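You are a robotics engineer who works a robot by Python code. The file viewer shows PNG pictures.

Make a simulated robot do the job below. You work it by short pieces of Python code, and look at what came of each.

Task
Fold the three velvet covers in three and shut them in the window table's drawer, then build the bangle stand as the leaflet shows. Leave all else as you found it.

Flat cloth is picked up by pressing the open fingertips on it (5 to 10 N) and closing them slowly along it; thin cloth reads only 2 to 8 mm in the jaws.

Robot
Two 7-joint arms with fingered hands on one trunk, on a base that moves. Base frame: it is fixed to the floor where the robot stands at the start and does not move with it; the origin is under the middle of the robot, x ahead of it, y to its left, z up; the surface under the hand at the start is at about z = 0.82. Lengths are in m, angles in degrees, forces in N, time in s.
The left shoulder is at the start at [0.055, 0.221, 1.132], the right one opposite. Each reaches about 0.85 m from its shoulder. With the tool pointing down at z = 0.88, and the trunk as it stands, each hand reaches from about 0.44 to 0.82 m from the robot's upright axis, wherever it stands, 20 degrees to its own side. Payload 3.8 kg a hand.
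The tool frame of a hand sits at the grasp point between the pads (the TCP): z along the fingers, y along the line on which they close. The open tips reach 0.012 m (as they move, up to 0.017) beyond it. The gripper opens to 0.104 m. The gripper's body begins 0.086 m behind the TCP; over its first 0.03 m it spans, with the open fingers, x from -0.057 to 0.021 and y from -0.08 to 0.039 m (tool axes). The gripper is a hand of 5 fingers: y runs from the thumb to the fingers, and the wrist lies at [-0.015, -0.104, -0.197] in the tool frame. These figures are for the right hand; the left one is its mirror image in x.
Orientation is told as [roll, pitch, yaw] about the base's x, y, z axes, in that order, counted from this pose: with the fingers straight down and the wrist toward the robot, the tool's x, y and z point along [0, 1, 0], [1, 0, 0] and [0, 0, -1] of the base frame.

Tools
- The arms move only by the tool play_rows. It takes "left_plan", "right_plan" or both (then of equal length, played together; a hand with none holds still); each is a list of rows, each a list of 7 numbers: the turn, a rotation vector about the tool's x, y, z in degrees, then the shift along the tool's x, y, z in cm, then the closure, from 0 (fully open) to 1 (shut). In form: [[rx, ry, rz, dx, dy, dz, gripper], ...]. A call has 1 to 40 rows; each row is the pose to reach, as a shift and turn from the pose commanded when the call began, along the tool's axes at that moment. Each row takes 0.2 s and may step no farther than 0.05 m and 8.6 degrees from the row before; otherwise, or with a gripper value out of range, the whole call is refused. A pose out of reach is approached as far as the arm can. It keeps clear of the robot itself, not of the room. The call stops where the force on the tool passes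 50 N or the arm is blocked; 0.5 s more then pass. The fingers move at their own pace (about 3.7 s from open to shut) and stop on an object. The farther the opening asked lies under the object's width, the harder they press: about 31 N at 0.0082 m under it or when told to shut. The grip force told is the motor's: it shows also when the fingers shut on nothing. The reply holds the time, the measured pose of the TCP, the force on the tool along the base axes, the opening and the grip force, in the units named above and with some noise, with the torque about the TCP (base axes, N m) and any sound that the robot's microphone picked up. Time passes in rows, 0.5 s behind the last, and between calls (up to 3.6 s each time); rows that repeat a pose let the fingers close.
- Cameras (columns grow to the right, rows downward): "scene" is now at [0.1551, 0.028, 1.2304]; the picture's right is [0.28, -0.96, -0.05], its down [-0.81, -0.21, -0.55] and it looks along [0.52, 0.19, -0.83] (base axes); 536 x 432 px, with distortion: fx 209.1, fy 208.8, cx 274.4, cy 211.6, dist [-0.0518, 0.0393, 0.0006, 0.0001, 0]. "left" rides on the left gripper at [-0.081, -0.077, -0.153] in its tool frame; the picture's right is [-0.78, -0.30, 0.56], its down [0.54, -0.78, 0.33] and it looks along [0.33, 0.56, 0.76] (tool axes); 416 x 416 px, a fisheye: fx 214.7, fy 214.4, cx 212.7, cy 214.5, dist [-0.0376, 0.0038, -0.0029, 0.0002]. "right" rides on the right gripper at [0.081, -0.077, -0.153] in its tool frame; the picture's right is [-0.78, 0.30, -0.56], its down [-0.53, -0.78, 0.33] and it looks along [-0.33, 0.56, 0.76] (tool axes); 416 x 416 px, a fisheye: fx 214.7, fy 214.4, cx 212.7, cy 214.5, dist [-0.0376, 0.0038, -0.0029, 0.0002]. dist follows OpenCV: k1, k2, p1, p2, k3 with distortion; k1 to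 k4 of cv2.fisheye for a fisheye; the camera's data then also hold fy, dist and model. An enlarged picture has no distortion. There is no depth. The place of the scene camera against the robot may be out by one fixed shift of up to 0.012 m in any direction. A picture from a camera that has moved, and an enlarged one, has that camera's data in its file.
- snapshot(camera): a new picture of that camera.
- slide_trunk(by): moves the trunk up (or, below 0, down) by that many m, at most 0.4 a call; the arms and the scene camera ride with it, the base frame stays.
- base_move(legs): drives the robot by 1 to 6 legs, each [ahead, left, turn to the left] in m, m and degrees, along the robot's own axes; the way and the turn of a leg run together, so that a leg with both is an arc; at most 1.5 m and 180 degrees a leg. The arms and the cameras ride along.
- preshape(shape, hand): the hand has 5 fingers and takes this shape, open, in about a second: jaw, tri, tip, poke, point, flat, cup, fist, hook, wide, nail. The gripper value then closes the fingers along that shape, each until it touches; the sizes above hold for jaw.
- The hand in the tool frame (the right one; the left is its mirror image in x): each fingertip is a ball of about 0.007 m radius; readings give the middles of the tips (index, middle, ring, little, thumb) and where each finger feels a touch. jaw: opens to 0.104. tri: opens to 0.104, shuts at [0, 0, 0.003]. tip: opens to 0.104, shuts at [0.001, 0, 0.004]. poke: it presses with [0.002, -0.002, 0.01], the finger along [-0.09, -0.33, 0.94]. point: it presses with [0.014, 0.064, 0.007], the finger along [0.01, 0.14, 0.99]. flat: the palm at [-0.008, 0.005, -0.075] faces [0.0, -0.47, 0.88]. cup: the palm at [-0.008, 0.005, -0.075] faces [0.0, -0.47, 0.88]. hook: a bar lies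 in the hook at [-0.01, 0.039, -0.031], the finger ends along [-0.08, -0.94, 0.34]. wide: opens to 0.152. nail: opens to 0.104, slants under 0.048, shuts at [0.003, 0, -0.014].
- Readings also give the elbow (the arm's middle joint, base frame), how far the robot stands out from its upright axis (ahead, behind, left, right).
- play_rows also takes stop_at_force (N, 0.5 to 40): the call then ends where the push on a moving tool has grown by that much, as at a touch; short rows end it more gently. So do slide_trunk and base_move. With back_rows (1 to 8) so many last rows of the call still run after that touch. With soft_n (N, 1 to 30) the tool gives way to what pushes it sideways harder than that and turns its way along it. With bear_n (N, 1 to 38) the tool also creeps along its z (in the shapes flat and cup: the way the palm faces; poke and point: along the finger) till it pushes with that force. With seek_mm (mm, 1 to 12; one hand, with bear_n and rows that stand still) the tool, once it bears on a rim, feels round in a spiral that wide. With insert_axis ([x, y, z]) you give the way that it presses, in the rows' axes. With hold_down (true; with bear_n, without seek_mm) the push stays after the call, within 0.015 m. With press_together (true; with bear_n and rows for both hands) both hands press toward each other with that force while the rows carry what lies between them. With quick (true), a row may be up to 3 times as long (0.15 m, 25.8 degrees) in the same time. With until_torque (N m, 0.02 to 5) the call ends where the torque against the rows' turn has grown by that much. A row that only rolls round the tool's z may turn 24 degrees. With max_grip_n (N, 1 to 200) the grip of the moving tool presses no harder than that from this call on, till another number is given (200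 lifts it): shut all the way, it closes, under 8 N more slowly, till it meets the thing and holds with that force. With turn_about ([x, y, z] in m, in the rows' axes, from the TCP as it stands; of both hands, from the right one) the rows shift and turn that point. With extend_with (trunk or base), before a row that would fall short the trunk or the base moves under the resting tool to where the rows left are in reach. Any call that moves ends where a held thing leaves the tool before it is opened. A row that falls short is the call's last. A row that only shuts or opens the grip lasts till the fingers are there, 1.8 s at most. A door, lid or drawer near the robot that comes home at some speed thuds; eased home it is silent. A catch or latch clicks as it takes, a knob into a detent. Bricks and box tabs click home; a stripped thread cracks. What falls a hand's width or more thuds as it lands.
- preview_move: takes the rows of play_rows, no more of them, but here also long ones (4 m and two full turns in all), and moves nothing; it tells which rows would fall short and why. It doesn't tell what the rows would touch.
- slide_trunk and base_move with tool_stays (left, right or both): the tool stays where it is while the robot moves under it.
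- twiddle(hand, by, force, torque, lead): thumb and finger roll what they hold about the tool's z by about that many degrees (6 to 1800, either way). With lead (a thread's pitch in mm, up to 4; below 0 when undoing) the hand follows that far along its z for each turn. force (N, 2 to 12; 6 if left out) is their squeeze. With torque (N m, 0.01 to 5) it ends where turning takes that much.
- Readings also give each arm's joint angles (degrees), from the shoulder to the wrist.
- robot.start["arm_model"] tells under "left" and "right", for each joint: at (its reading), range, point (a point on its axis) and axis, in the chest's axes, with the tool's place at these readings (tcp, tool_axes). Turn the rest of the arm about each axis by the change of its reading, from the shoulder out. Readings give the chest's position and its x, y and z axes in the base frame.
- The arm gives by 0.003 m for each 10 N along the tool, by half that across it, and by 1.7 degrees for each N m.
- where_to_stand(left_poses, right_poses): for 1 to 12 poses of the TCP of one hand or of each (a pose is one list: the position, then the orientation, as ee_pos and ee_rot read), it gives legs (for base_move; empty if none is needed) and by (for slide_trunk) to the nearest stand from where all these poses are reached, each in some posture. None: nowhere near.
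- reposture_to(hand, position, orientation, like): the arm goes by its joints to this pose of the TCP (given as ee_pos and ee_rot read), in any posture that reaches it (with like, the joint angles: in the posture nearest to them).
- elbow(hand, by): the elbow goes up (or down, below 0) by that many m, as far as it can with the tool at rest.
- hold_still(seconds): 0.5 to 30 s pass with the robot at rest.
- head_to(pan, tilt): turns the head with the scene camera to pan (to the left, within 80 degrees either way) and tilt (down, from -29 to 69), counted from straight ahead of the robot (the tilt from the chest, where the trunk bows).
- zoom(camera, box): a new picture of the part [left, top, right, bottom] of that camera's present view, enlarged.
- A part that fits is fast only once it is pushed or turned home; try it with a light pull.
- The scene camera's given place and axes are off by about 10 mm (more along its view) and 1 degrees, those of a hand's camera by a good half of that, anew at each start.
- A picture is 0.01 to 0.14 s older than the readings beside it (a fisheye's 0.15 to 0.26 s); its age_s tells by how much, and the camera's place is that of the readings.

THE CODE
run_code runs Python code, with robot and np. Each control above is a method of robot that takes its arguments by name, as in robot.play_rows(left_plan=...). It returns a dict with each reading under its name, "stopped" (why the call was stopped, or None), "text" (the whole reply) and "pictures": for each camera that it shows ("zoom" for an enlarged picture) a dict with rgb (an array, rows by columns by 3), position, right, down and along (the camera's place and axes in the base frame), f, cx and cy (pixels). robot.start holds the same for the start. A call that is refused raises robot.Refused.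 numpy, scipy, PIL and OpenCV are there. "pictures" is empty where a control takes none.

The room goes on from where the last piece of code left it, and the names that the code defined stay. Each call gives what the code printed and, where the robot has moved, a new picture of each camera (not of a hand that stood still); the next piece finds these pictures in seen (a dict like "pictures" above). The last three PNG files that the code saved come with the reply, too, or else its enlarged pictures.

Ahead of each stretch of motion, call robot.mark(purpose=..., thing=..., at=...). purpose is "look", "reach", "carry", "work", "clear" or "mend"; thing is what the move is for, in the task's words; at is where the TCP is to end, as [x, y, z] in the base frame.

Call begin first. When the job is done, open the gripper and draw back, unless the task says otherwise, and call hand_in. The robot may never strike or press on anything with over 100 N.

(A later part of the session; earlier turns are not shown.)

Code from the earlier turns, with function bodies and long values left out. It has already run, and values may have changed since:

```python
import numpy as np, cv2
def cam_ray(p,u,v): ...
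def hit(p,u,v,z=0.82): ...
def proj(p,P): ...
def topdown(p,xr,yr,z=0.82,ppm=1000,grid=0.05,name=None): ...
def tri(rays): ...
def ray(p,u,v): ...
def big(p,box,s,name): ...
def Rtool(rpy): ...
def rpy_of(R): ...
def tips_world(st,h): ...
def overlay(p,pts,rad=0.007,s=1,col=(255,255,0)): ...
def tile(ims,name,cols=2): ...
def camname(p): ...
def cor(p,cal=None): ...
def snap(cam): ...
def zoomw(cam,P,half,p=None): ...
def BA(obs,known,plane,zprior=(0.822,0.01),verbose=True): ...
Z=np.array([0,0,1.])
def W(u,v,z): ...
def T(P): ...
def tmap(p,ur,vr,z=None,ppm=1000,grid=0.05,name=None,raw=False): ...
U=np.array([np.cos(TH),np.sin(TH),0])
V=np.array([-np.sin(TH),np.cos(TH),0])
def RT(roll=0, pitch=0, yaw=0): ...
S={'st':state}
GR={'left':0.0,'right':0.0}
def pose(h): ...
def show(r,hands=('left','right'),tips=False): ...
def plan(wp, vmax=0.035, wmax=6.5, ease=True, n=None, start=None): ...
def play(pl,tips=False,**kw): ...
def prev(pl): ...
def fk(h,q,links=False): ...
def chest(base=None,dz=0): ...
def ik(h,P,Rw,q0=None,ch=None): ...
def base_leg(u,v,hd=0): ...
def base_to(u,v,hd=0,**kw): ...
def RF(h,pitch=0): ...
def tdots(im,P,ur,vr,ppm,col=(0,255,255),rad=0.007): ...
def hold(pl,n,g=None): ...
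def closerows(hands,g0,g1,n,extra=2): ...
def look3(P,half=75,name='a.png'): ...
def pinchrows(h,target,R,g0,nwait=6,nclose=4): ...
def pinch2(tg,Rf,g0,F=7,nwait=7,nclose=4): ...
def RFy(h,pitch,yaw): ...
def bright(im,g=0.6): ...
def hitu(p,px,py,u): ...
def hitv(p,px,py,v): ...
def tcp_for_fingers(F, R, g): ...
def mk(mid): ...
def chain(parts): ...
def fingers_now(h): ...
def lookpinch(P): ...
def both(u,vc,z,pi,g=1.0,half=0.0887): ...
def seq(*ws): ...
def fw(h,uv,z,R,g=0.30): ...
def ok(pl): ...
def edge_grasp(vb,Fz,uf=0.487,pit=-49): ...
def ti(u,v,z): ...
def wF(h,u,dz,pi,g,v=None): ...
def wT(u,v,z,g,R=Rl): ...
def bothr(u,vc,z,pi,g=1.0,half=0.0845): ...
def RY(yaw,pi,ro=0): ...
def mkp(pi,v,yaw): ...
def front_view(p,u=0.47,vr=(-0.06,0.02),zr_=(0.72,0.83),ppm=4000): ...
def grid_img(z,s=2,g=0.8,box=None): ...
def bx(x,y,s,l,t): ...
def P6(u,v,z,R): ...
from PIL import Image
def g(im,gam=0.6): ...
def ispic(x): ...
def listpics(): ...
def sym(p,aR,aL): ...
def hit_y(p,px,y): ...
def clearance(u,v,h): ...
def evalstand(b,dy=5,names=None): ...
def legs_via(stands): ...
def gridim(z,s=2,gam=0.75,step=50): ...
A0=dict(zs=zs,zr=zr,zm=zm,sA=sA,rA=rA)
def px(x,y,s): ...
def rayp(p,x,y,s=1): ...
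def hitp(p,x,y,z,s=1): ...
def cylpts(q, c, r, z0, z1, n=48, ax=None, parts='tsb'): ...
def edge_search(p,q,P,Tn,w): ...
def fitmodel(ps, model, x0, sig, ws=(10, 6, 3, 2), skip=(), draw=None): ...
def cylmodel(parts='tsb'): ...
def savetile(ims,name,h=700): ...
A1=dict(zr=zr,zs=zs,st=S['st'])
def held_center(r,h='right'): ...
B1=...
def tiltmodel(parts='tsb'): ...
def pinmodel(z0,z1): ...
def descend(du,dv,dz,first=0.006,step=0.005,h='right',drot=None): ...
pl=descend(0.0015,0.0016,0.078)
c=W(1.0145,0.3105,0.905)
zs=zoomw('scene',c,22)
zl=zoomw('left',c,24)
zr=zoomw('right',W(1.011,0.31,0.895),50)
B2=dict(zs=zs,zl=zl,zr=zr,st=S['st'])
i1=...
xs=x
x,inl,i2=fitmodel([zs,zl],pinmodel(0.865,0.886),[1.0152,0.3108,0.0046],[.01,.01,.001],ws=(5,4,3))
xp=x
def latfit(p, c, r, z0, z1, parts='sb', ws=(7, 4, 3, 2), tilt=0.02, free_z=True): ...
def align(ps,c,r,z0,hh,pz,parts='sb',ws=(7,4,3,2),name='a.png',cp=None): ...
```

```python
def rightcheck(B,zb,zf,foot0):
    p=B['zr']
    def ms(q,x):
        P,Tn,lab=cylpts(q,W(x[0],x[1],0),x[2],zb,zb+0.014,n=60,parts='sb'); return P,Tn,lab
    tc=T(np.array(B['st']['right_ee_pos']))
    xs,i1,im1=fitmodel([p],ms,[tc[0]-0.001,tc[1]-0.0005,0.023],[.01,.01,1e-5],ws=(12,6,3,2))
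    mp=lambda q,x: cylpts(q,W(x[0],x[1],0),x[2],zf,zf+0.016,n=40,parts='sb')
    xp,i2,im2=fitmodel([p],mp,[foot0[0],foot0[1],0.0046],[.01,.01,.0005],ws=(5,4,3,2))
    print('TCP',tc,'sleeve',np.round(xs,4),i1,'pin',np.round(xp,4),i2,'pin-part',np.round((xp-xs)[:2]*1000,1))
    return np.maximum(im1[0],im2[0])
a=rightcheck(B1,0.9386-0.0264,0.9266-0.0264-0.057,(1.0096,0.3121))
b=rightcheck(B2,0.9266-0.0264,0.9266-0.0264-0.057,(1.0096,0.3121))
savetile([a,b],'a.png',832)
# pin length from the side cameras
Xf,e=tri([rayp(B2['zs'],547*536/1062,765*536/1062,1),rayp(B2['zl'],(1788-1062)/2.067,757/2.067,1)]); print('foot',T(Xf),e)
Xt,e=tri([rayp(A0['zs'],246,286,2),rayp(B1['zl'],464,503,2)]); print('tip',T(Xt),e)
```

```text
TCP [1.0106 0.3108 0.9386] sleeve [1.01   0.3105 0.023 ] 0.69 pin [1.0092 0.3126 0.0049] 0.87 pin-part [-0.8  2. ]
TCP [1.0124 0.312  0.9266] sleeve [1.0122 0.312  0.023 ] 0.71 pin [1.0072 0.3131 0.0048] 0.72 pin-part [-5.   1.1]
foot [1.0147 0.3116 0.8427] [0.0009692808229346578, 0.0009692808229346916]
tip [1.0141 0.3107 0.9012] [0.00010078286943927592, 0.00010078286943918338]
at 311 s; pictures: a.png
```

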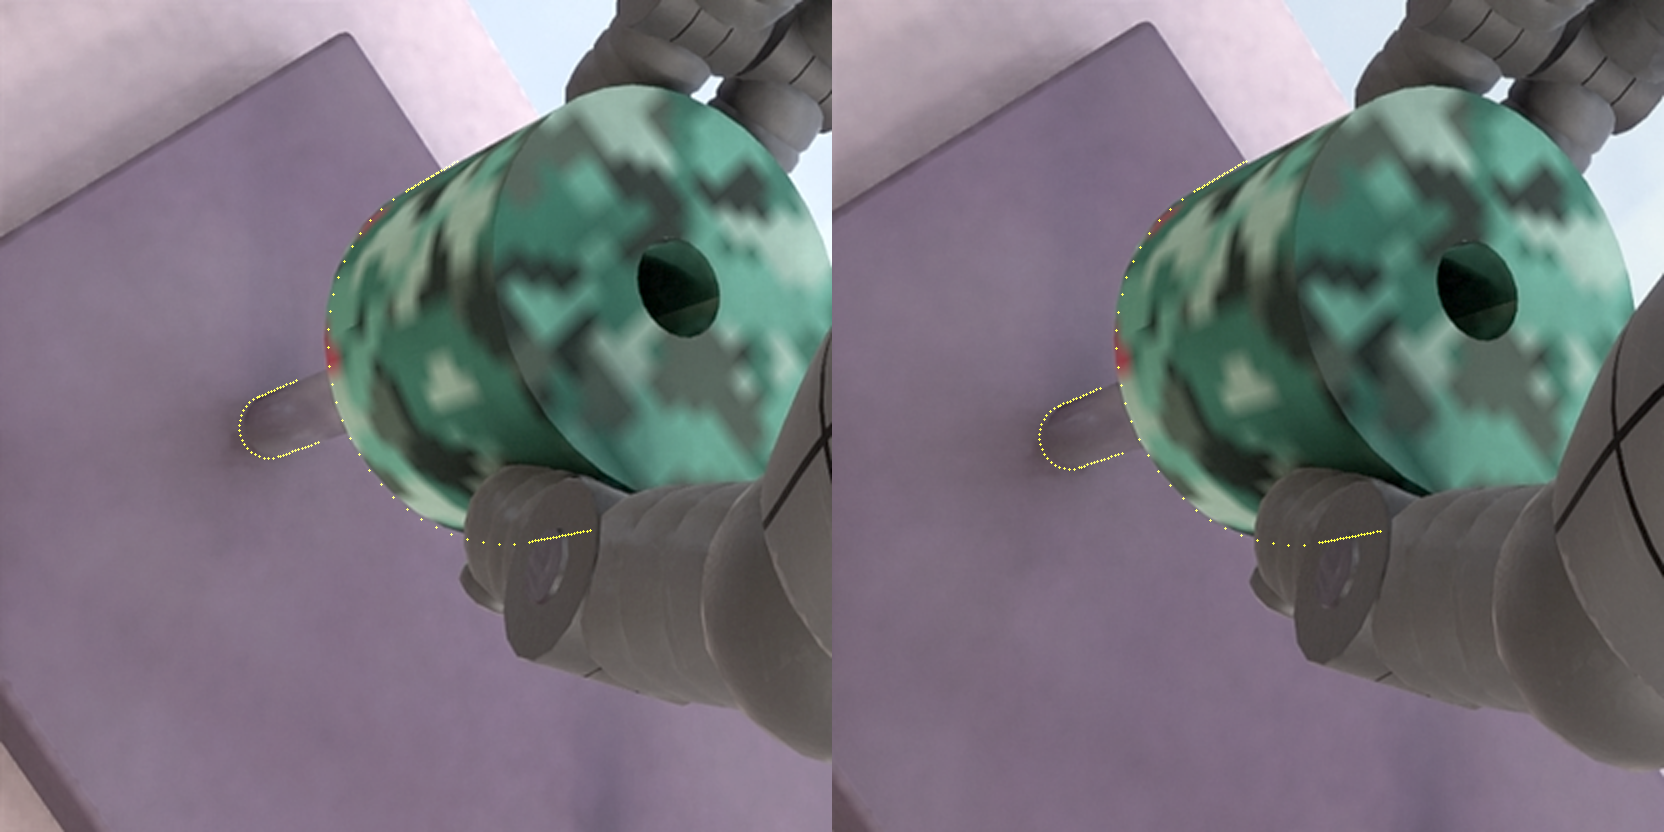

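```python
def rows_rel(ds,h='right',gs=None):
    P0,R0=pose(h); rows=[]
    for i,d in enumerate(ds):
        w=d[0]*U+d[1]*V+d[2]*Z
        rows.append(np.round([0,0,0]+list(w@R0*100)+[GR[h] if gs is None else gs[i]],4).tolist())
    return {h+'_plan':rows}
du,dv=-0.0033,0.0005
ds=[(du*0.5,dv*0.5,0.001),(du,dv,0.001),(du,dv,0.0),(du,dv,-0.003)]+[(du,dv,-z) for z in np.arange(0.007,0.068,0.005)]
pl=rows_rel(ds)
if ok(pl):
    r=play(pl,tips=True,stop_at_force=6); print(r['right_moment'])
    c=W(1.014,0.31,0.885)
    zs=zoomw('scene',c,30); zl=zoomw('left',c,30)
    savetile([gridim(zs),gridim(zl)],'a.png')
```

```text
preview 17 rows: every row is in reach
t 314.6 stopped: stopped in row 17 (right hand): the force on the tool changed by as much as was asked; the commanded pose now lies on the row's line, as far along as the tool got
  right uvz [1.009  0.3139 0.8683] rpy [ 0.  -0.1 29.9] F [-1.3, 0.4, 1.7] w 0.0364 g 13.8 q [61.3, 46.1, -48.3, 57.0, 50.1, -54.3, 20.8]
    tips [[0.0089, 0.0232, 0.0043], [-0.0071, 0.023, 0.0038], [-0.025, -0.0036, -0.0658], [-0.0364, -0.0062, -0.0708], [-0.0005, -0.03, 0.0035]]
  > right_touch: [[0.0069, 0.018, 0.0042], [-0.0083, 0.0193, 0.0029], -, -, [-0.0013, -0.0243, 0.0034]]
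  > right joints allow a turn about the tool's z of: [70.0, -40.0]
  > stops so far: 1
  > stopped in row 17 (right hand): the force on the tool changed by as much as was asked; the commanded pose now lies on the row's line, as far along as the tool got
[-0.03, -0.12, -0.02]
at 315 s; pictures: scene, right, a.png
```

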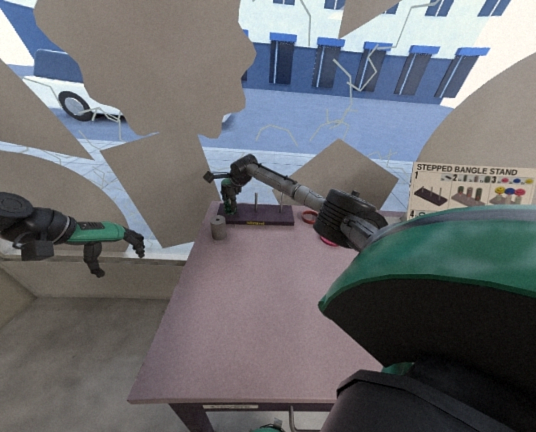

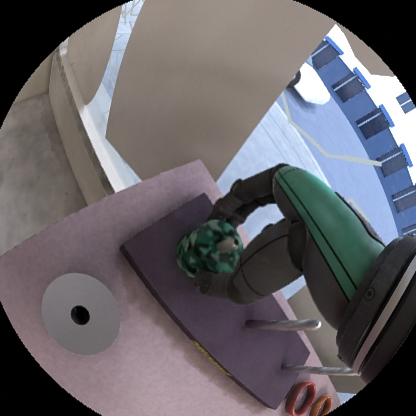

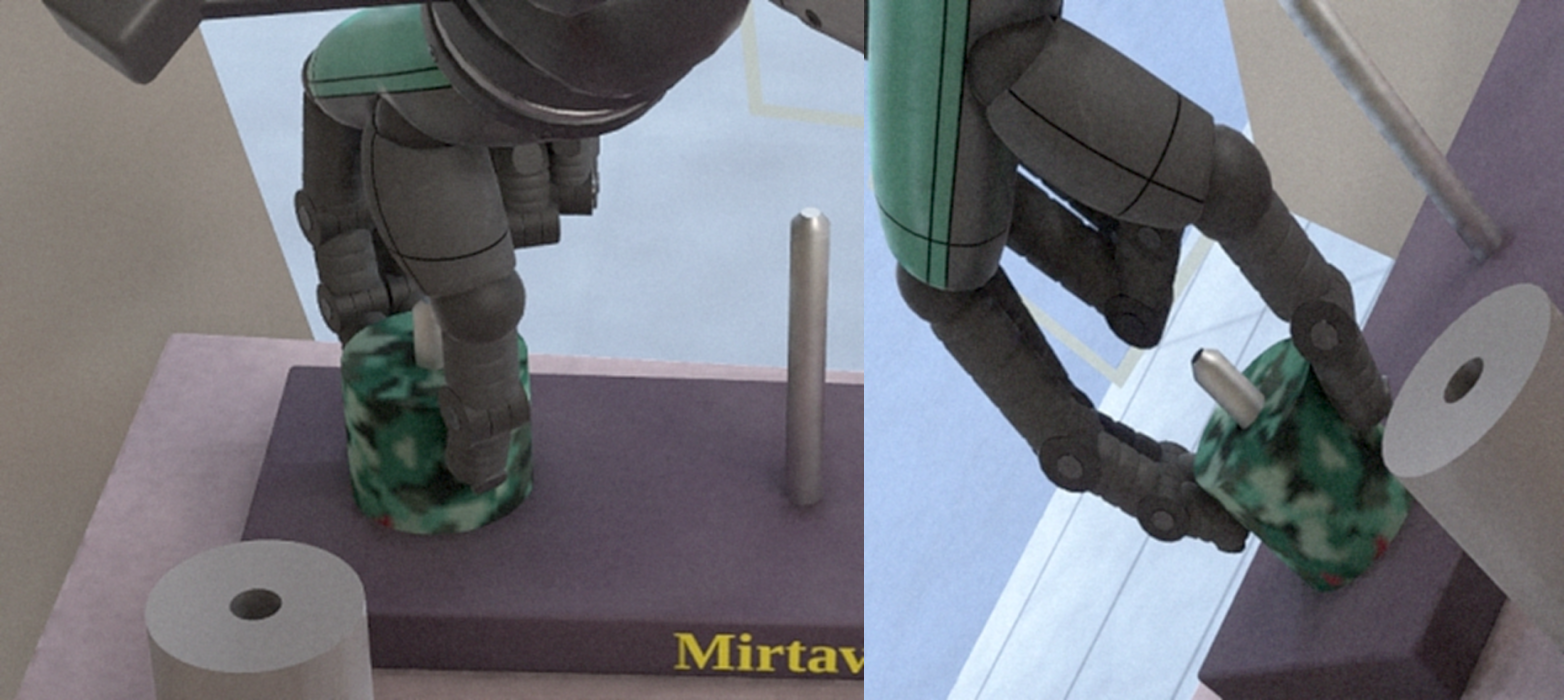

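```python
rC=snap('right')
zt=zoomw('right',W(0.887,0.325,0.89),55,rC)
def topmodel(z,rs):
    def m(q,x):
        Ps=[];Ts=[];ls=[]
        for k,r_ in enumerate(rs):
            a=np.linspace(0,2*np.pi,48 if k==0 else 24,endpoint=False); e=np.outer(np.cos(a),U)+np.outer(np.sin(a),V)
            Ps.append(W(x[0],x[1],z)+x[2+k]*e); Ts.append(np.cross(Z,e)); ls+=['t']*len(a)
        return np.vstack(Ps),np.vstack(Ts),np.array(ls)
    return m
c=hitp(rC,79,315,0.8905); print(c)
x,inl,i1=fitmodel([zt],topmodel(0.8905,[0,0]),[c[0],c[1],0.023,0.0052],[.01,.01,.002,.001],ws=(8,5,3,2)); print('taupe top',np.round(x,4),inl); xt=x
zp2=zoomw('right',W(1.012,0.215,0.89),55,rC); zme=zoomw('right',W(1.008,0.312,0.88),45,rC)
C1=dict(zp2=zp2,zme=zme,rC=rC,st=S['st'])
savetile(i1+[gridim(zme)],'a.png',832); Image.fromarray(gridim(zp2)).save('b.png')
```

```text
[0.8936 0.3314 0.8905]
taupe top [0.8941 0.3311 0.0231 0.0054] 0.97
at 315 s; pictures: a.png, b.png
```

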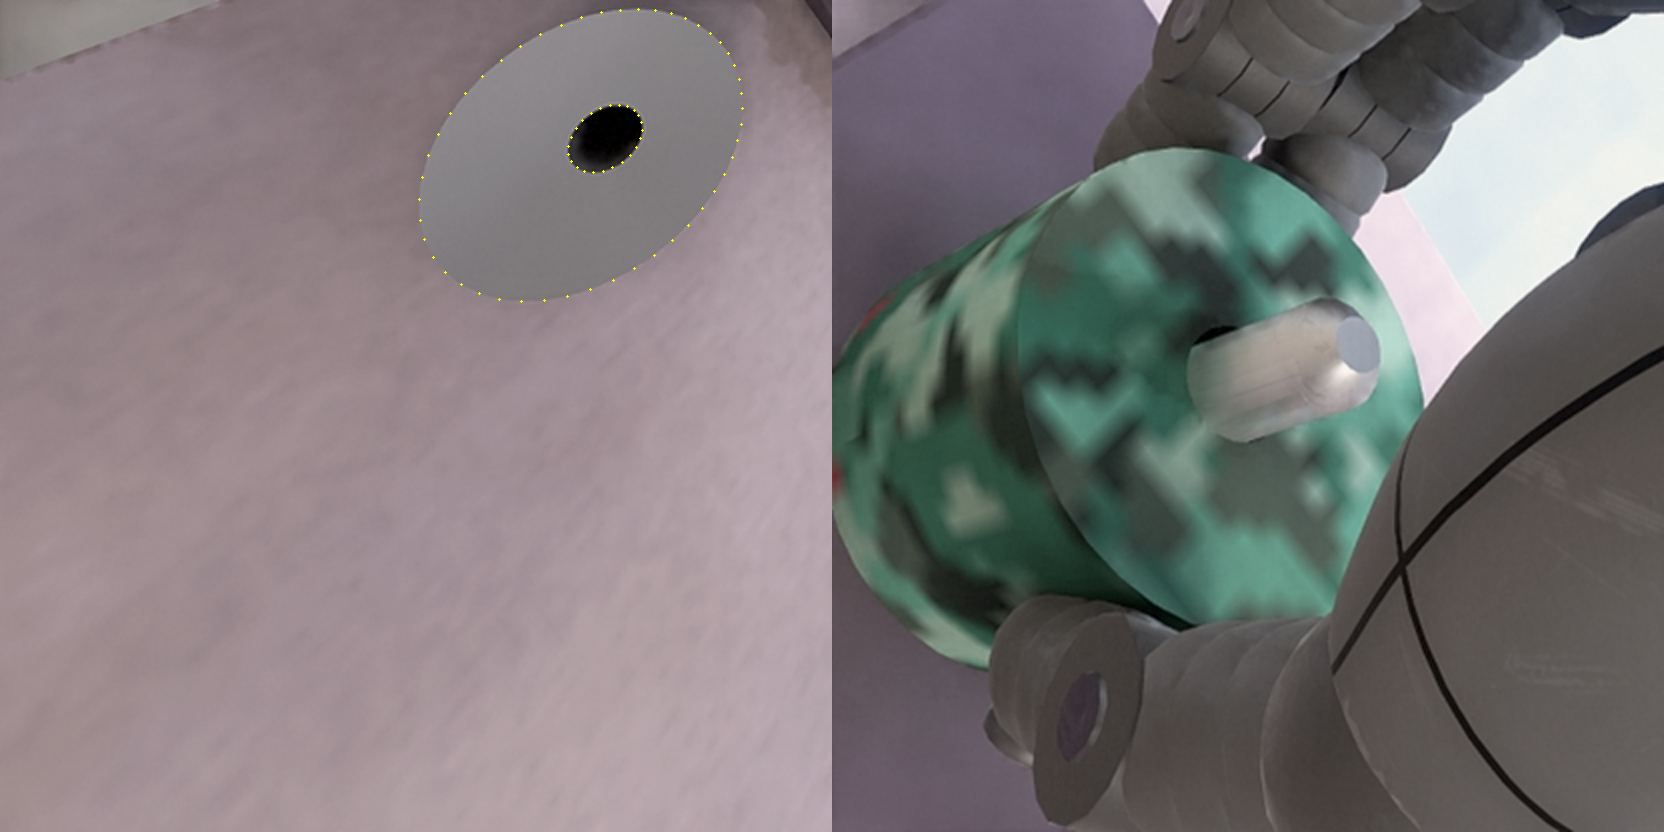

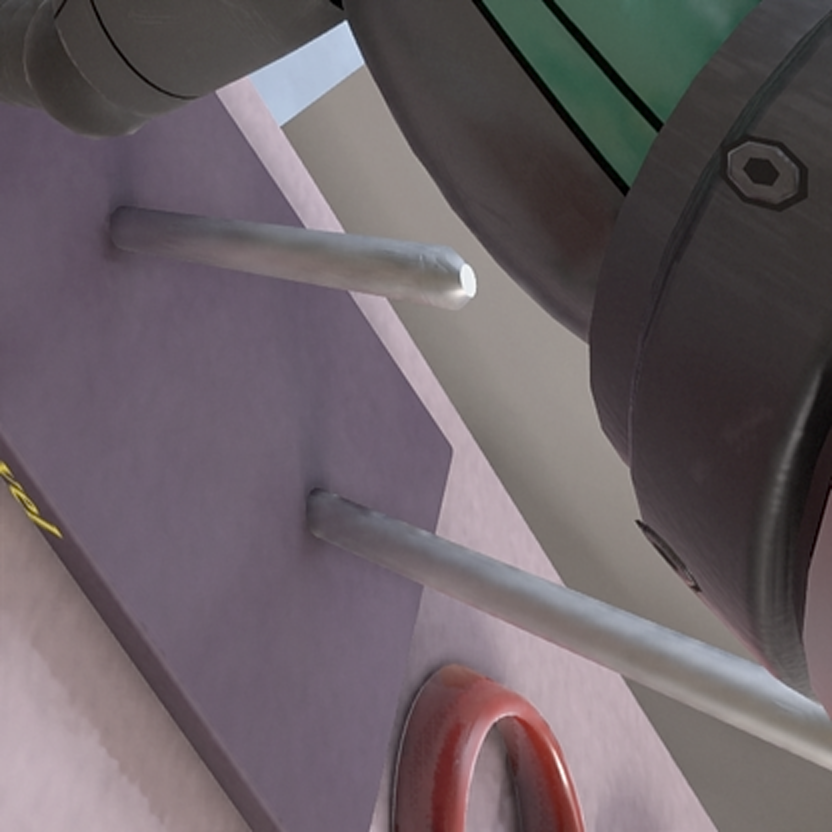

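```python
print('pin1 tip cam',hitp(zme,525,345,0.8995,2),'pin2 tip',hitp(zp2,468,280,0.929,2),'foot2',hitp(zp2,127,229,0.842,2),'foot3',hitp(zp2,324,516,0.842,2))
P0,R0=pose('right'); t0=T(P0)
robot.mark(purpose='clear',thing='short green sleeve on its pin',at=W(t0[0],t0[1],0.90).tolist())
r=play({'right_plan':[[0,0,0,0,0,0,0.35]]})
tg=W(0.892,0.330,0.8665)
pl=plan({'right':[(W(t0[0]-0.001,t0[1],0.905),R0,0.3),(W(0.98,0.318,0.929),RT(0,0,30),0.25),(W(0.90,0.329,0.922),RT(0,0,30),0.22),(W(0.892,0.330,0.895),RT(0,0,30),0.22),(tg,RT(0,0,30),0.28)]},vmax=0.025)
if r['right_grip_width']>0.052 and ok(pl):
    robot.mark(purpose='reach',thing='taupe sleeve',at=tg.tolist())
    r=play(pl,tips=True)
    zr=zoomw('right',W(0.892,0.33,0.86),65)
    x,inl,i1=fitmodel([zr],cylmodel(),[0.893,0.331,0.023,0.821,0.8905],[.02,.02,1e-5,.003,.003],ws=(14,8,4,2)); print('taupe',np.round(x,4),inl)
    savetile(i1,'a.png',832)
```

```text
pin1 tip cam [1.0059 0.3125 0.8995] pin2 tip [1.0084 0.2239 0.929 ] foot2 [1.0122 0.2199 0.842 ] foot3 [1.0167 0.128  0.842 ]
t 316.3 stopped: None
  right uvz [1.0093 0.3129 0.8676] rpy [ 0.   0.  29.9] F [-0.6, 0.3, -0.2] w 0.0668 g 0.2 q [61.2, 46.2, -48.3, 57.0, 50.2, -54.3, 20.7]
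  > left_mean force: [-0.06, -0.32, -0.31]
  > right_mean force: [-0.61, 0.28, 0.49]
  > right joints allow a turn about the tool's z of: [70.0, -40.0]
  > stops so far: 1
preview 11 rows: every row is in reach
t 319.0 stopped: None
  right uvz [0.8914 0.3297 0.8657] rpy [ 0.1  0.1 30.2] F [-0.2, 0.4, -0.2] w 0.0766 g 0.1 q [50.2, 56.8, -49.8, 90.9, 41.4, -62.5, 46.0]
    tips [[0.0082, 0.0455, 0.0039], [-0.0092, 0.0437, 0.0045], [-0.0252, -0.0072, -0.0556], [-0.0377, -0.0076, -0.0607], [-0.0003, -0.0448, 0.0029]]
  > right joints allow a turn about the tool's z of: [110.0, -100.0]
  > stops so far: 1
taupe [0.8901 0.3315 0.023  0.821  0.8893] 0.81
at 319 s; pictures: scene, right, a.png
```

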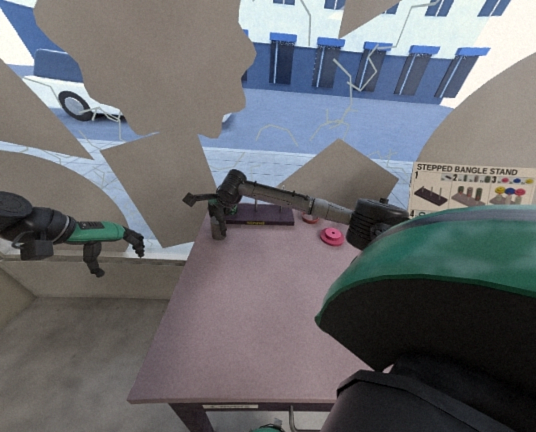

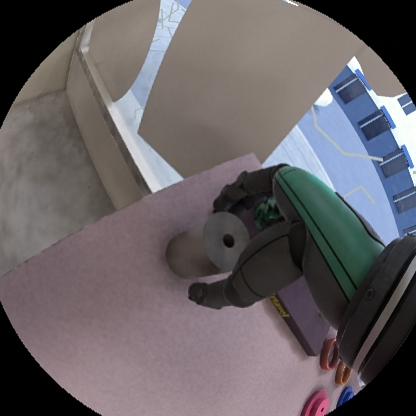

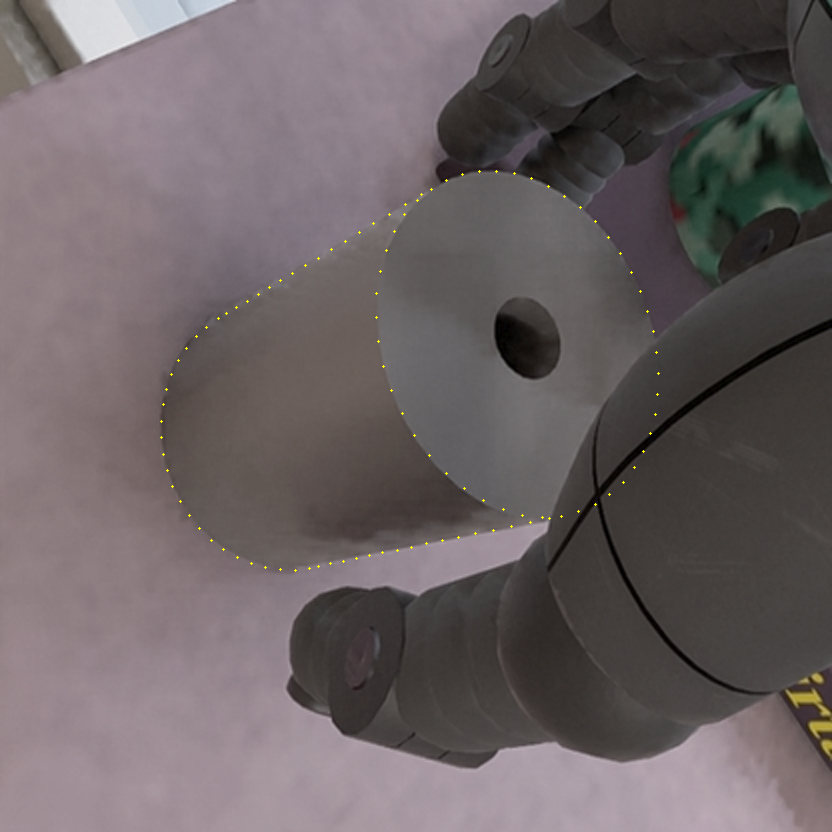

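```python
r=play({'right_plan':[[0,0,0,0.12,-0.1,0,0.3],[0,0,0,0.12,-0.1,0,1.0],[0,0,0,0.12,-0.1,0,1.0]]},tips=True,max_grip_n=16)
hc=held_center(r); print(hc)
zpick=T(pose('right')[0])[2]; below=zpick-0.821
if r['right_grasp_force']>10 and hc is not None and len(hc)==3 and np.ndim(hc)==1:
    R1=RT(0,0,22); cT=np.array([1.0115,0.220]); zt_=0.9295+0.011+below
    tg=W(*cT,zt_)-R1@np.array([hc[0],hc[1],0]); t=T(tg)
    pl=plan({'right':[(W(0.897,0.324,0.91),RT(0,0,29),1.0),(W(0.945,0.275,zt_+0.005),RT(0,0,25),1.0),(W(t[0]-0.003,t[1]+0.003,zt_+0.018),R1,1.0),(W(t[0],t[1],zt_+0.008),R1,1.0),(tg,R1,1.0)]},vmax=0.026)
    if ok(pl):
        robot.mark(purpose='carry',thing='taupe sleeve onto the middle pin',at=W(t[0],t[1],0.842+below).tolist())
        r=play(pl,tips=True); print(held_center(r))
        c=W(1.0188,0.2153,0.932)
        zs=zoomw('scene',c,26); zl=zoomw('left',c,28); zr=zoomw('right',W(1.011,0.22,0.92),55)
        D1=dict(zr=zr,zs=zs,zl=zl,st=r)
        o=align([zs,zl],(1.0188,0.2153),0.023,0.942,0.03,(0.895,0.920),ws=(14,7,4,2))
        Image.fromarray(gridim(zr)).save('b.png')
```

```text
t 321.7 stopped: None
  right uvz [0.8899 0.3298 0.866 ] rpy [ 0.1  0.1 30.2] F [-0.4, 0.1, -0.4] w 0.0371 g 11.0 q [50.1, 56.9, -49.8, 91.3, 41.3, -62.6, 46.3]
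    tips [[0.009, 0.025, 0.0042], [-0.0081, 0.0226, 0.0036], [-0.0247, -0.007, -0.063], [-0.0365, -0.0057, -0.0681], [0.0005, -0.0304, 0.0031]]
  > left_mean force: [-0.17, -0.41, -0.36]
  > right_mean force: [-0.29, 0.25, -0.41]
  > right_touch: [[0.0075, 0.0203, 0.004], [-0.0054, 0.0194, 0.0044], -, -, [-0.0003, -0.0254, 0.0034]]
  > right joints allow a turn about the tool's z of: [110.0, -100.0]
  > stops so far: 1
[ 0.0026 -0.0024  0.0232]
preview 12 rows: every row is in reach
t 324.5 stopped: None
  right uvz [1.0147 0.2192 0.9857] rpy [ 0.   0.  22.1] F [-0.4, 0.2, -0.8] w 0.0367 g 13.8 q [61.7, 62.9, -41.3, 73.9, 54.9, -68.6, 25.9]
    tips [[0.0079, 0.025, 0.0037], [-0.0081, 0.0226, 0.0036], [-0.0246, -0.0037, -0.0644], [-0.0372, -0.0044, -0.0711], [0.0005, -0.0304, 0.0031]]
  > right_touch: [[0.0073, 0.0204, 0.0039], [-0.0071, 0.0184, 0.0041], -, -, [0.0004, -0.0238, 0.0027]]
  > right joints allow a turn about the tool's z of: [90.0, -60.0]
  > stops so far: 1
[ 0.003  -0.0016  0.0224]
code126:11: RuntimeWarning: invalid value encountered in arccos
  d=np.array(q['position'])-Ct; d-=ax*(d@ax); D=np.linalg.norm(d); e1=d/D; e2=np.cross(ax,e1); a0=np.arccos(r/D)
scene L [-0.05  1.  ] part s,r,z0,tilt [0.0042 0.0238 0.9441 0.0058] 1.0 pin [-0.     0.005] 1.0 pin-part mm -4.18
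left L [0.6 0.8] part s,r,z0,tilt [0.0042 0.0233 0.945  0.0004] 1.0 pin [0.0008 0.0021] 1.0 pin-part mm -3.44
offset pin-part (u,v) mm [-0.11 -4.2 ]
at 325 s; pictures: scene, right, a.png, b.png
```

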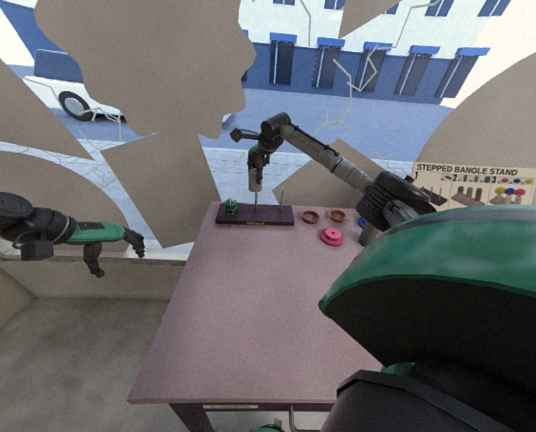

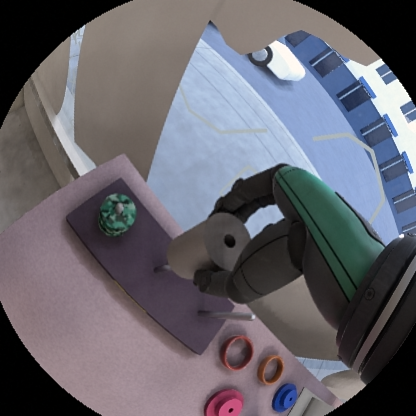

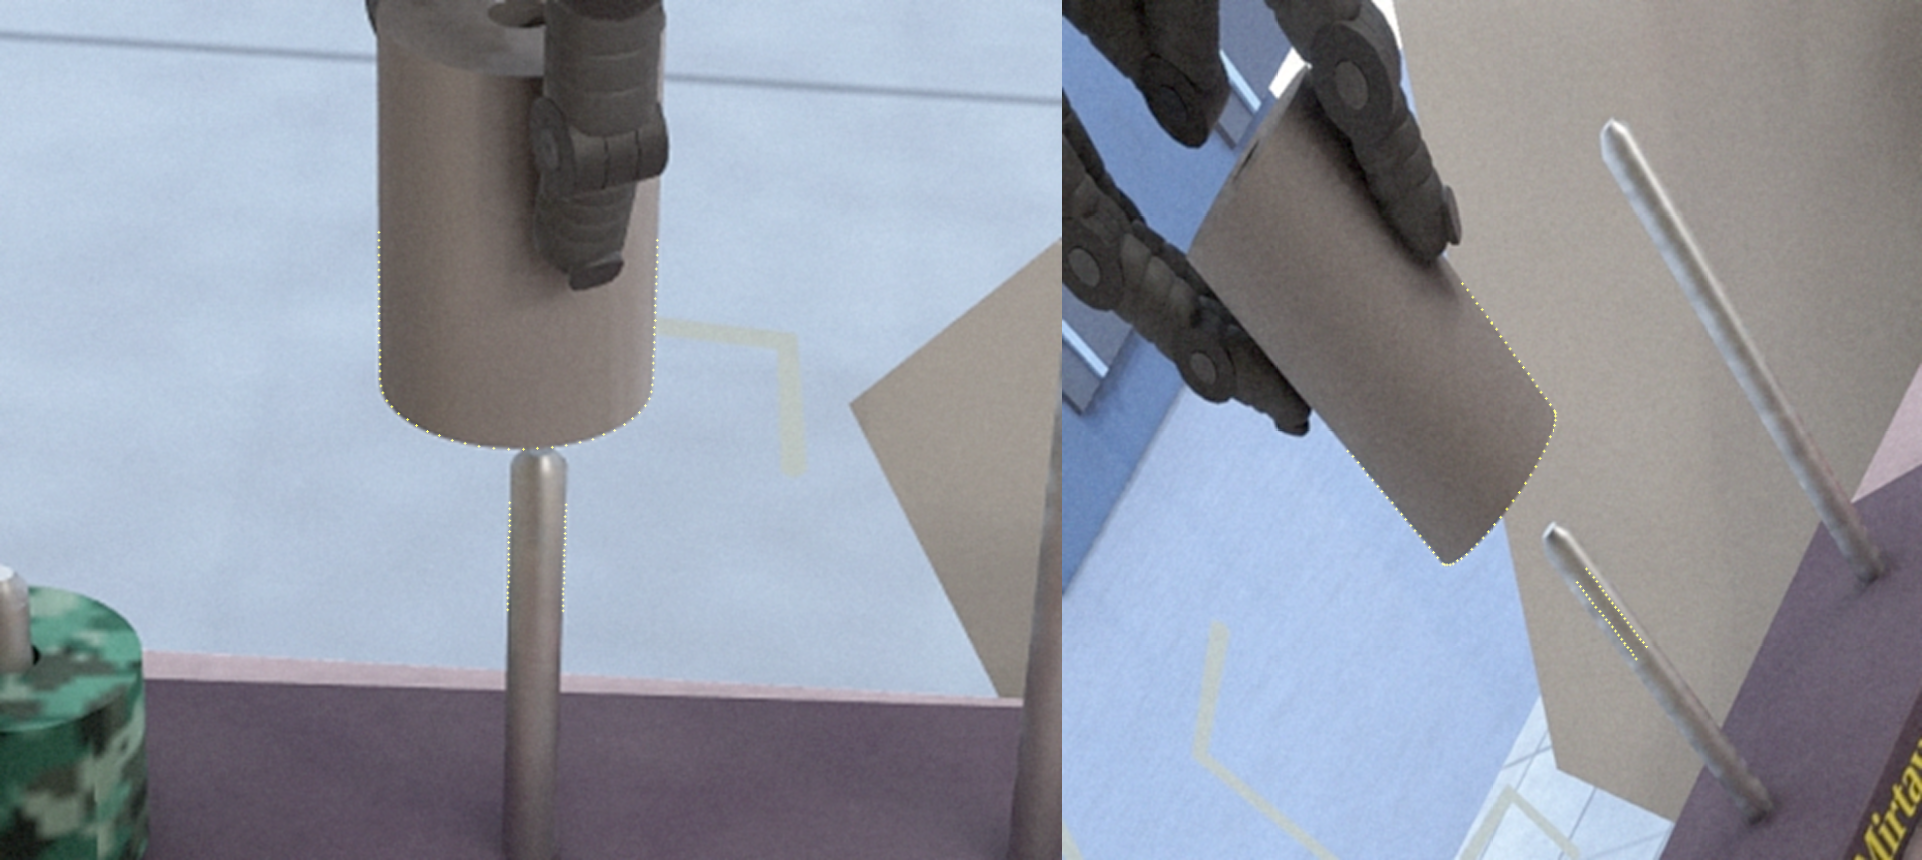

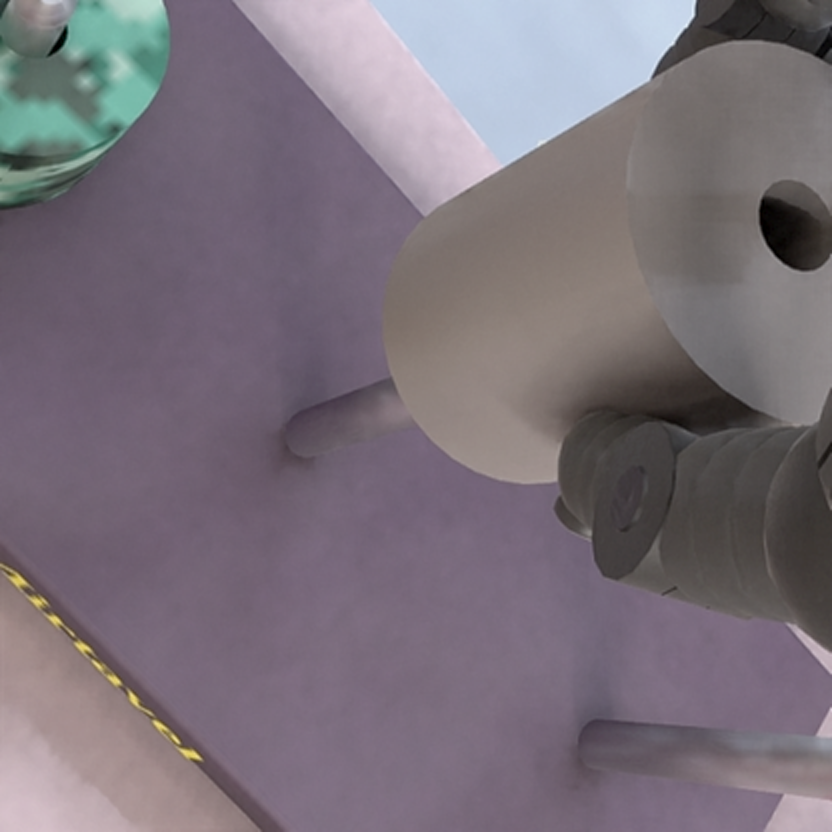

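```python
def latpt(p,x,y,s,c):
    o,d=rayp(p,x,y,s); dd=W(c[0],c[1],0)-o; dd[2]=0; D=np.linalg.norm(dd); dd/=D; L=np.cross(Z,dd); X=o+d*D/(d@dd); return round(float((X-W(c[0],c[1],0))@L),5),round(float(X[2]),4)
print('left tip',latpt(zl,1552-1062,527,860/416,(1.0188,0.2153)))
xp,i2,im2,_=latfit(zl,(1.0188,0.2153),0.0047,0.85,0.875,'s',ws=(3,2),tilt=1e-6,free_z=False); print(np.round(xp,4),i2)
def rightcheck(B,zb,zf,foot0,c0,hh=0.03,r0=0.023):
    p=B['zr']
    ms=lambda q,x: cylpts(q,W(x[0],x[1],0),x[2],zb,zb+hh,n=60,parts='sb')
    xs,i1,im1=fitmodel([p],ms,[c0[0],c0[1],r0],[.01,.01,1e-3],ws=(12,6,3,2))
    mp=lambda q,x: cylpts(q,W(x[0],x[1],0),x[2],zf,zf+0.03,n=40,parts='sb')
    xp,i2,im2=fitmodel([p],mp,[foot0[0],foot0[1],0.0047],[.01,.01,.0003],ws=(4,3,2))
    print('sleeve',np.round(xs,4),i1,'pin',np.round(xp,4),i2,'pin-part',np.round((xp-xs)[:2]*1000,1))
    return np.maximum(im1[0],im2[0])
f=hitp(zr,307,433,0.842,2); print(f)
a=rightcheck(D1,0.9857-below,0.842,f,(1.012,0.221))
savetile([a,im2],'a.png',832)
```

```text
left tip (-0.00082, 0.9305)
[ 0.0002  0.0039  0.85   -0.    ] 0.76
[1.0125 0.2178 0.842 ]
sleeve [1.0145 0.2209 0.0229] 0.93 pin [1.0125 0.2179 0.0047] 0.85 pin-part [-2. -3.]
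at 325 s; pictures: a.png
```

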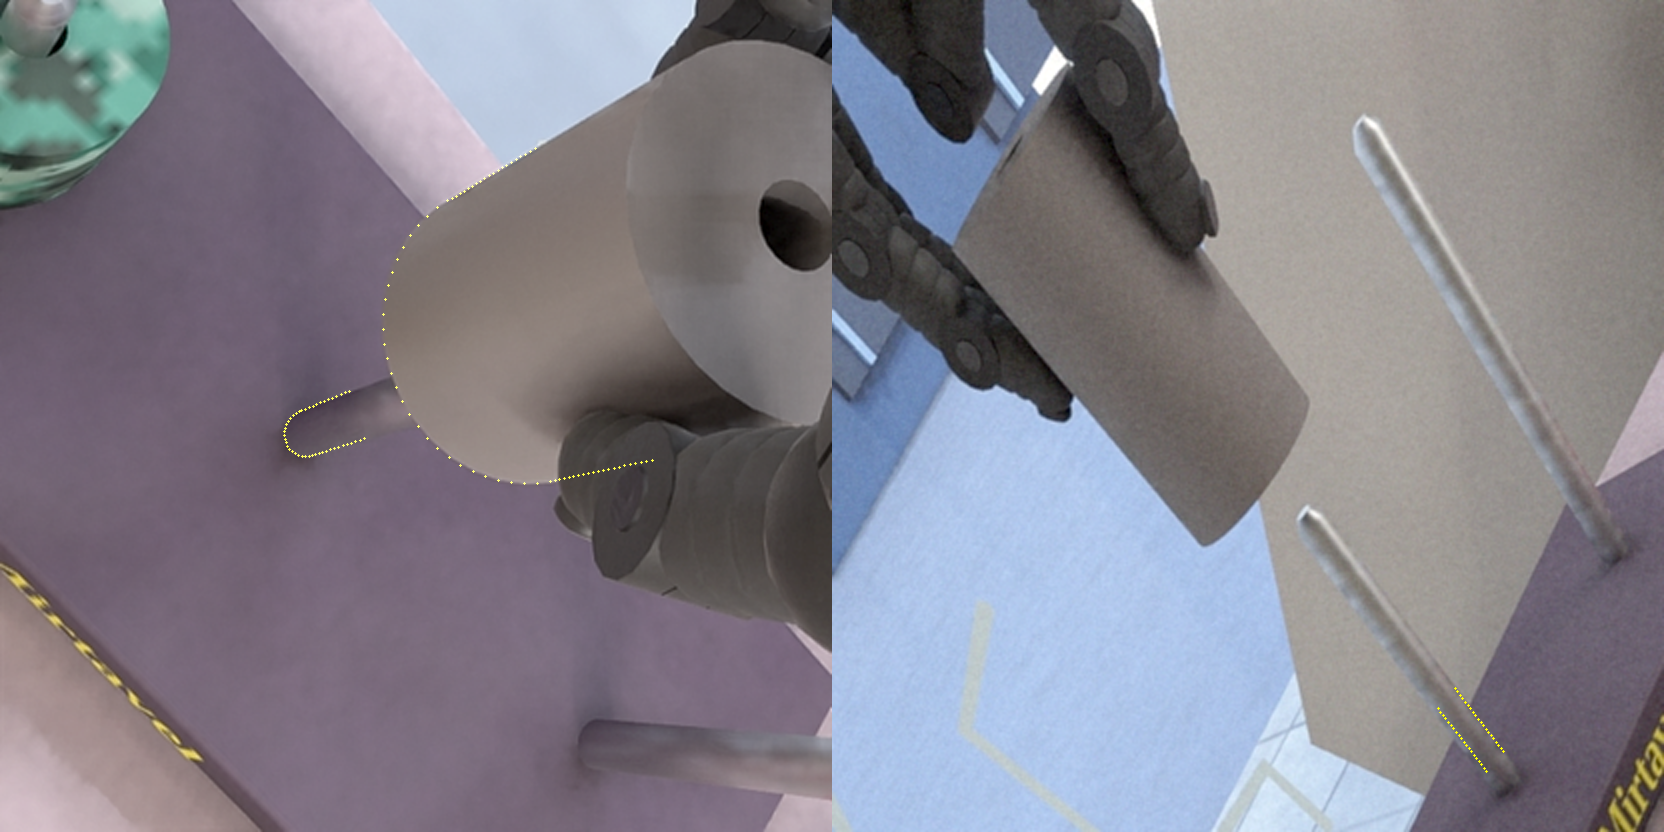

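```python
def insert(du,dv,dz,F=7,first=(0.002,0.005,0.008)):
    ds=[(du*0.6,dv*0.6,-first[0]),(du,dv,-first[1]),(du,dv,-first[2])]
    n=int(np.ceil((dz-first[2])/0.005)); ds+=[(du,dv,-z) for z in first[2]+(dz-first[2])*np.arange(1,n+1)/n]
    pl=rows_rel(ds)
    if ok(pl): return play(pl,tips=True,stop_at_force=F)
r=insert(-0.0023,-0.0038,0.106)
c=W(1.0188,0.2153,0.90)
zs=zoomw('scene',c,36); zl=zoomw('left',c,36)
savetile([gridim(zs),gridim(zl)],'a.png')
```

```text
preview 23 rows: every row is in reach
t 329.5 stopped: None
  right uvz [1.0124 0.2157 0.8844] rpy [ 0.3 -0.2 22. ] F [0.9, 0.9, 5.2] w 0.0367 g 16.5 q [51.1, 61.2, -42.5, 70.9, 52.5, -55.8, 28.7]
    tips [[0.0085, 0.0245, 0.0039], [-0.0086, 0.0221, 0.0043], [-0.0246, -0.0037, -0.0644], [-0.0372, -0.0044, -0.0711], [-0.0018, -0.0288, 0.0031]]
  > right_touch: [[0.0079, 0.0199, 0.0034], [-0.0052, 0.0191, 0.004], -, -, [-0.0012, -0.0235, 0.0021]]
  > right joints allow a turn about the tool's z of: [80.0, -60.0]
  > stops so far: 1
at 330 s; pictures: scene, right, a.png
```

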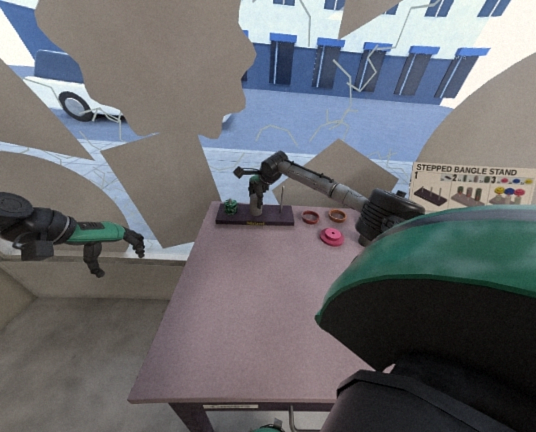

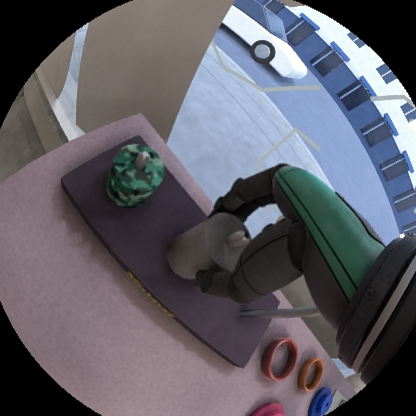

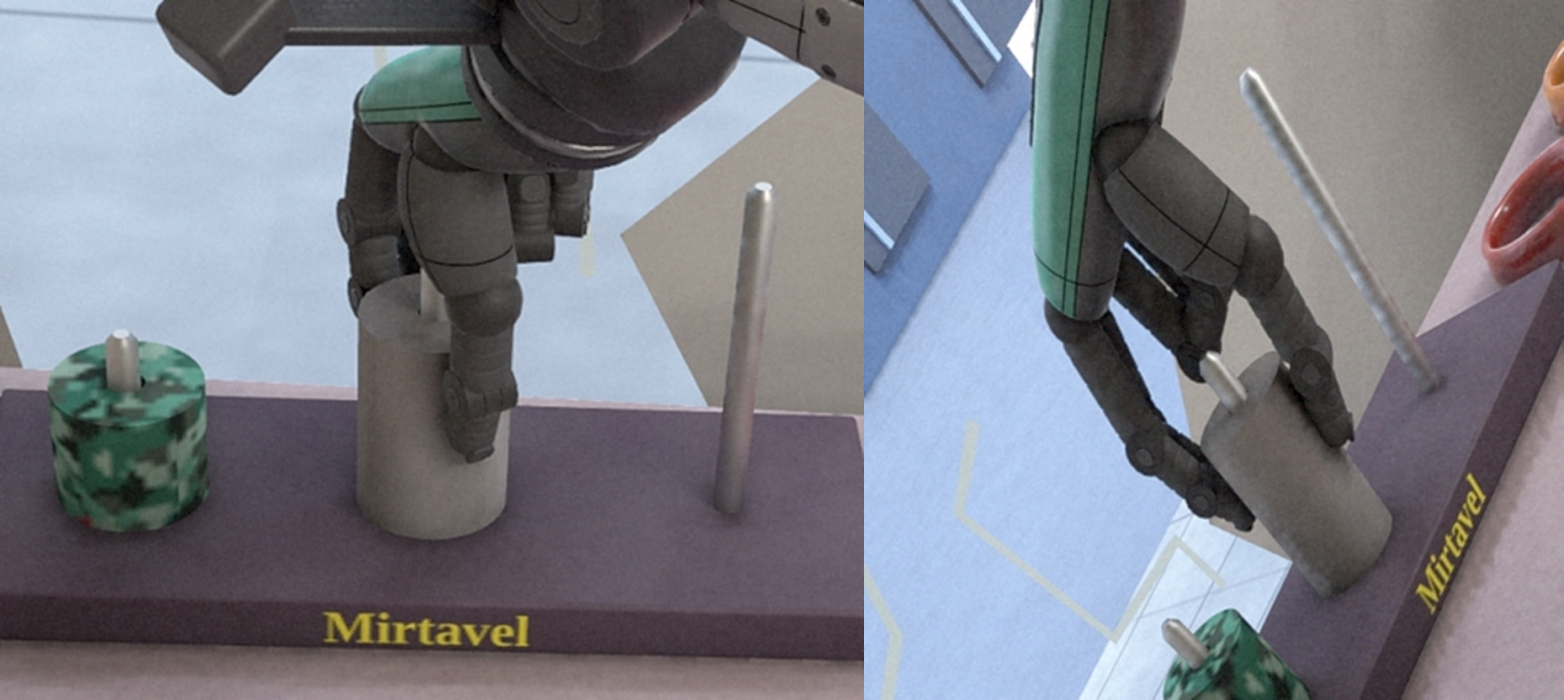

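```python
print('tall from earlier right view',hitp(A1['rB'],0,0,0.921)*0, 'taupe seat centre',T(pose('right')[0]+pose('right')[1]@np.array([0.002,-0.002,0])))
P0,R0=pose('right'); t0=T(P0)
tg=W(0.890,-0.180,0.897)
def release_and(wps,gopen=0.35,lift=0.004,**kw):
    r=play({'right_plan':[[0,0,0,0,0,-lift*100,1.0],[0,0,0,0,0,-lift*100,gopen]]})
    return r
robot.mark(purpose='clear',thing='taupe sleeve on its pin',at=W(t0[0],t0[1],0.94).tolist())
r=play({'right_plan':[[0,0,0,0,0,-0.35,1.0],[0,0,0,0,0,-0.35,0.35]]})
pl=plan({'right':[(W(t0[0]-0.001,t0[1],0.935),R0,0.3),(W(0.975,0.20,0.972),RT(0,0,20),0.25),(W(0.90,0.04,0.98),RT(0,0,6),0.15),(W(0.889,-0.165,0.962),RT(0,0,-10),0.1),(W(0.890,-0.180,0.93),RT(0,0,-10),0.1),(tg,RT(0,0,-10),0.2)]},vmax=0.035)
if r['right_grip_width']>0.052 and ok(pl):
    robot.mark(purpose='reach',thing='tall dark-green sleeve',at=tg.tolist())
    r=play(pl,tips=True)
    zr=zoomw('right',W(0.89,-0.18,0.88),70)
    x,inl,i1=fitmodel([zr],cylmodel(),[0.890,-0.180,0.023,0.821,0.920],[.02,.02,1e-5,.003,.004],ws=(20,12,6,3,2)); print('tall',np.round(x,4),inl)
    savetile(i1,'a.png',832); print(T(r['right_elbow']),r['chest position'])
```

```text
tall from earlier right view [0. 0. 0.] taupe seat centre [1.0098 0.2168 0.8844]
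t 331.3 stopped: None
  right uvz [1.0128 0.2145 0.8836] rpy [ 0.1  0.  22.1] F [-0.2, 0.2, -0.4] w 0.0686 g 0.0 q [51.1, 61.3, -42.5, 71.0, 52.6, -56.1, 28.5]
  > right joints allow a turn about the tool's z of: [80.0, -60.0]
  > stops so far: 1
preview 19 rows: every row is in reach
t 335.7 stopped: None
  right uvz [ 0.8892 -0.1792  0.8982] rpy [ -0.1  -0.1 -10.1] F [-0.5, 0.2, -0.4] w 0.0815 g 0.0 q [49.4, 123.8, -86.2, 101.2, 69.7, -22.6, 59.9]
    tips [[0.0093, 0.0439, 0.0051], [-0.0093, 0.044, 0.0038], [-0.0245, -0.007, -0.0566], [-0.0364, -0.0075, -0.063], [-0.0009, -0.0406, 0.0054]]
  > right joints allow a turn about the tool's z of: [160.0, 0.0]
  > stops so far: 1
tall [ 0.8923 -0.1787  0.023   0.8182  0.9164] 0.87
[ 0.5211 -0.2165  1.2911] [0.1993, 0.1961, 1.1934]
at 336 s; pictures: scene, right, a.png
```

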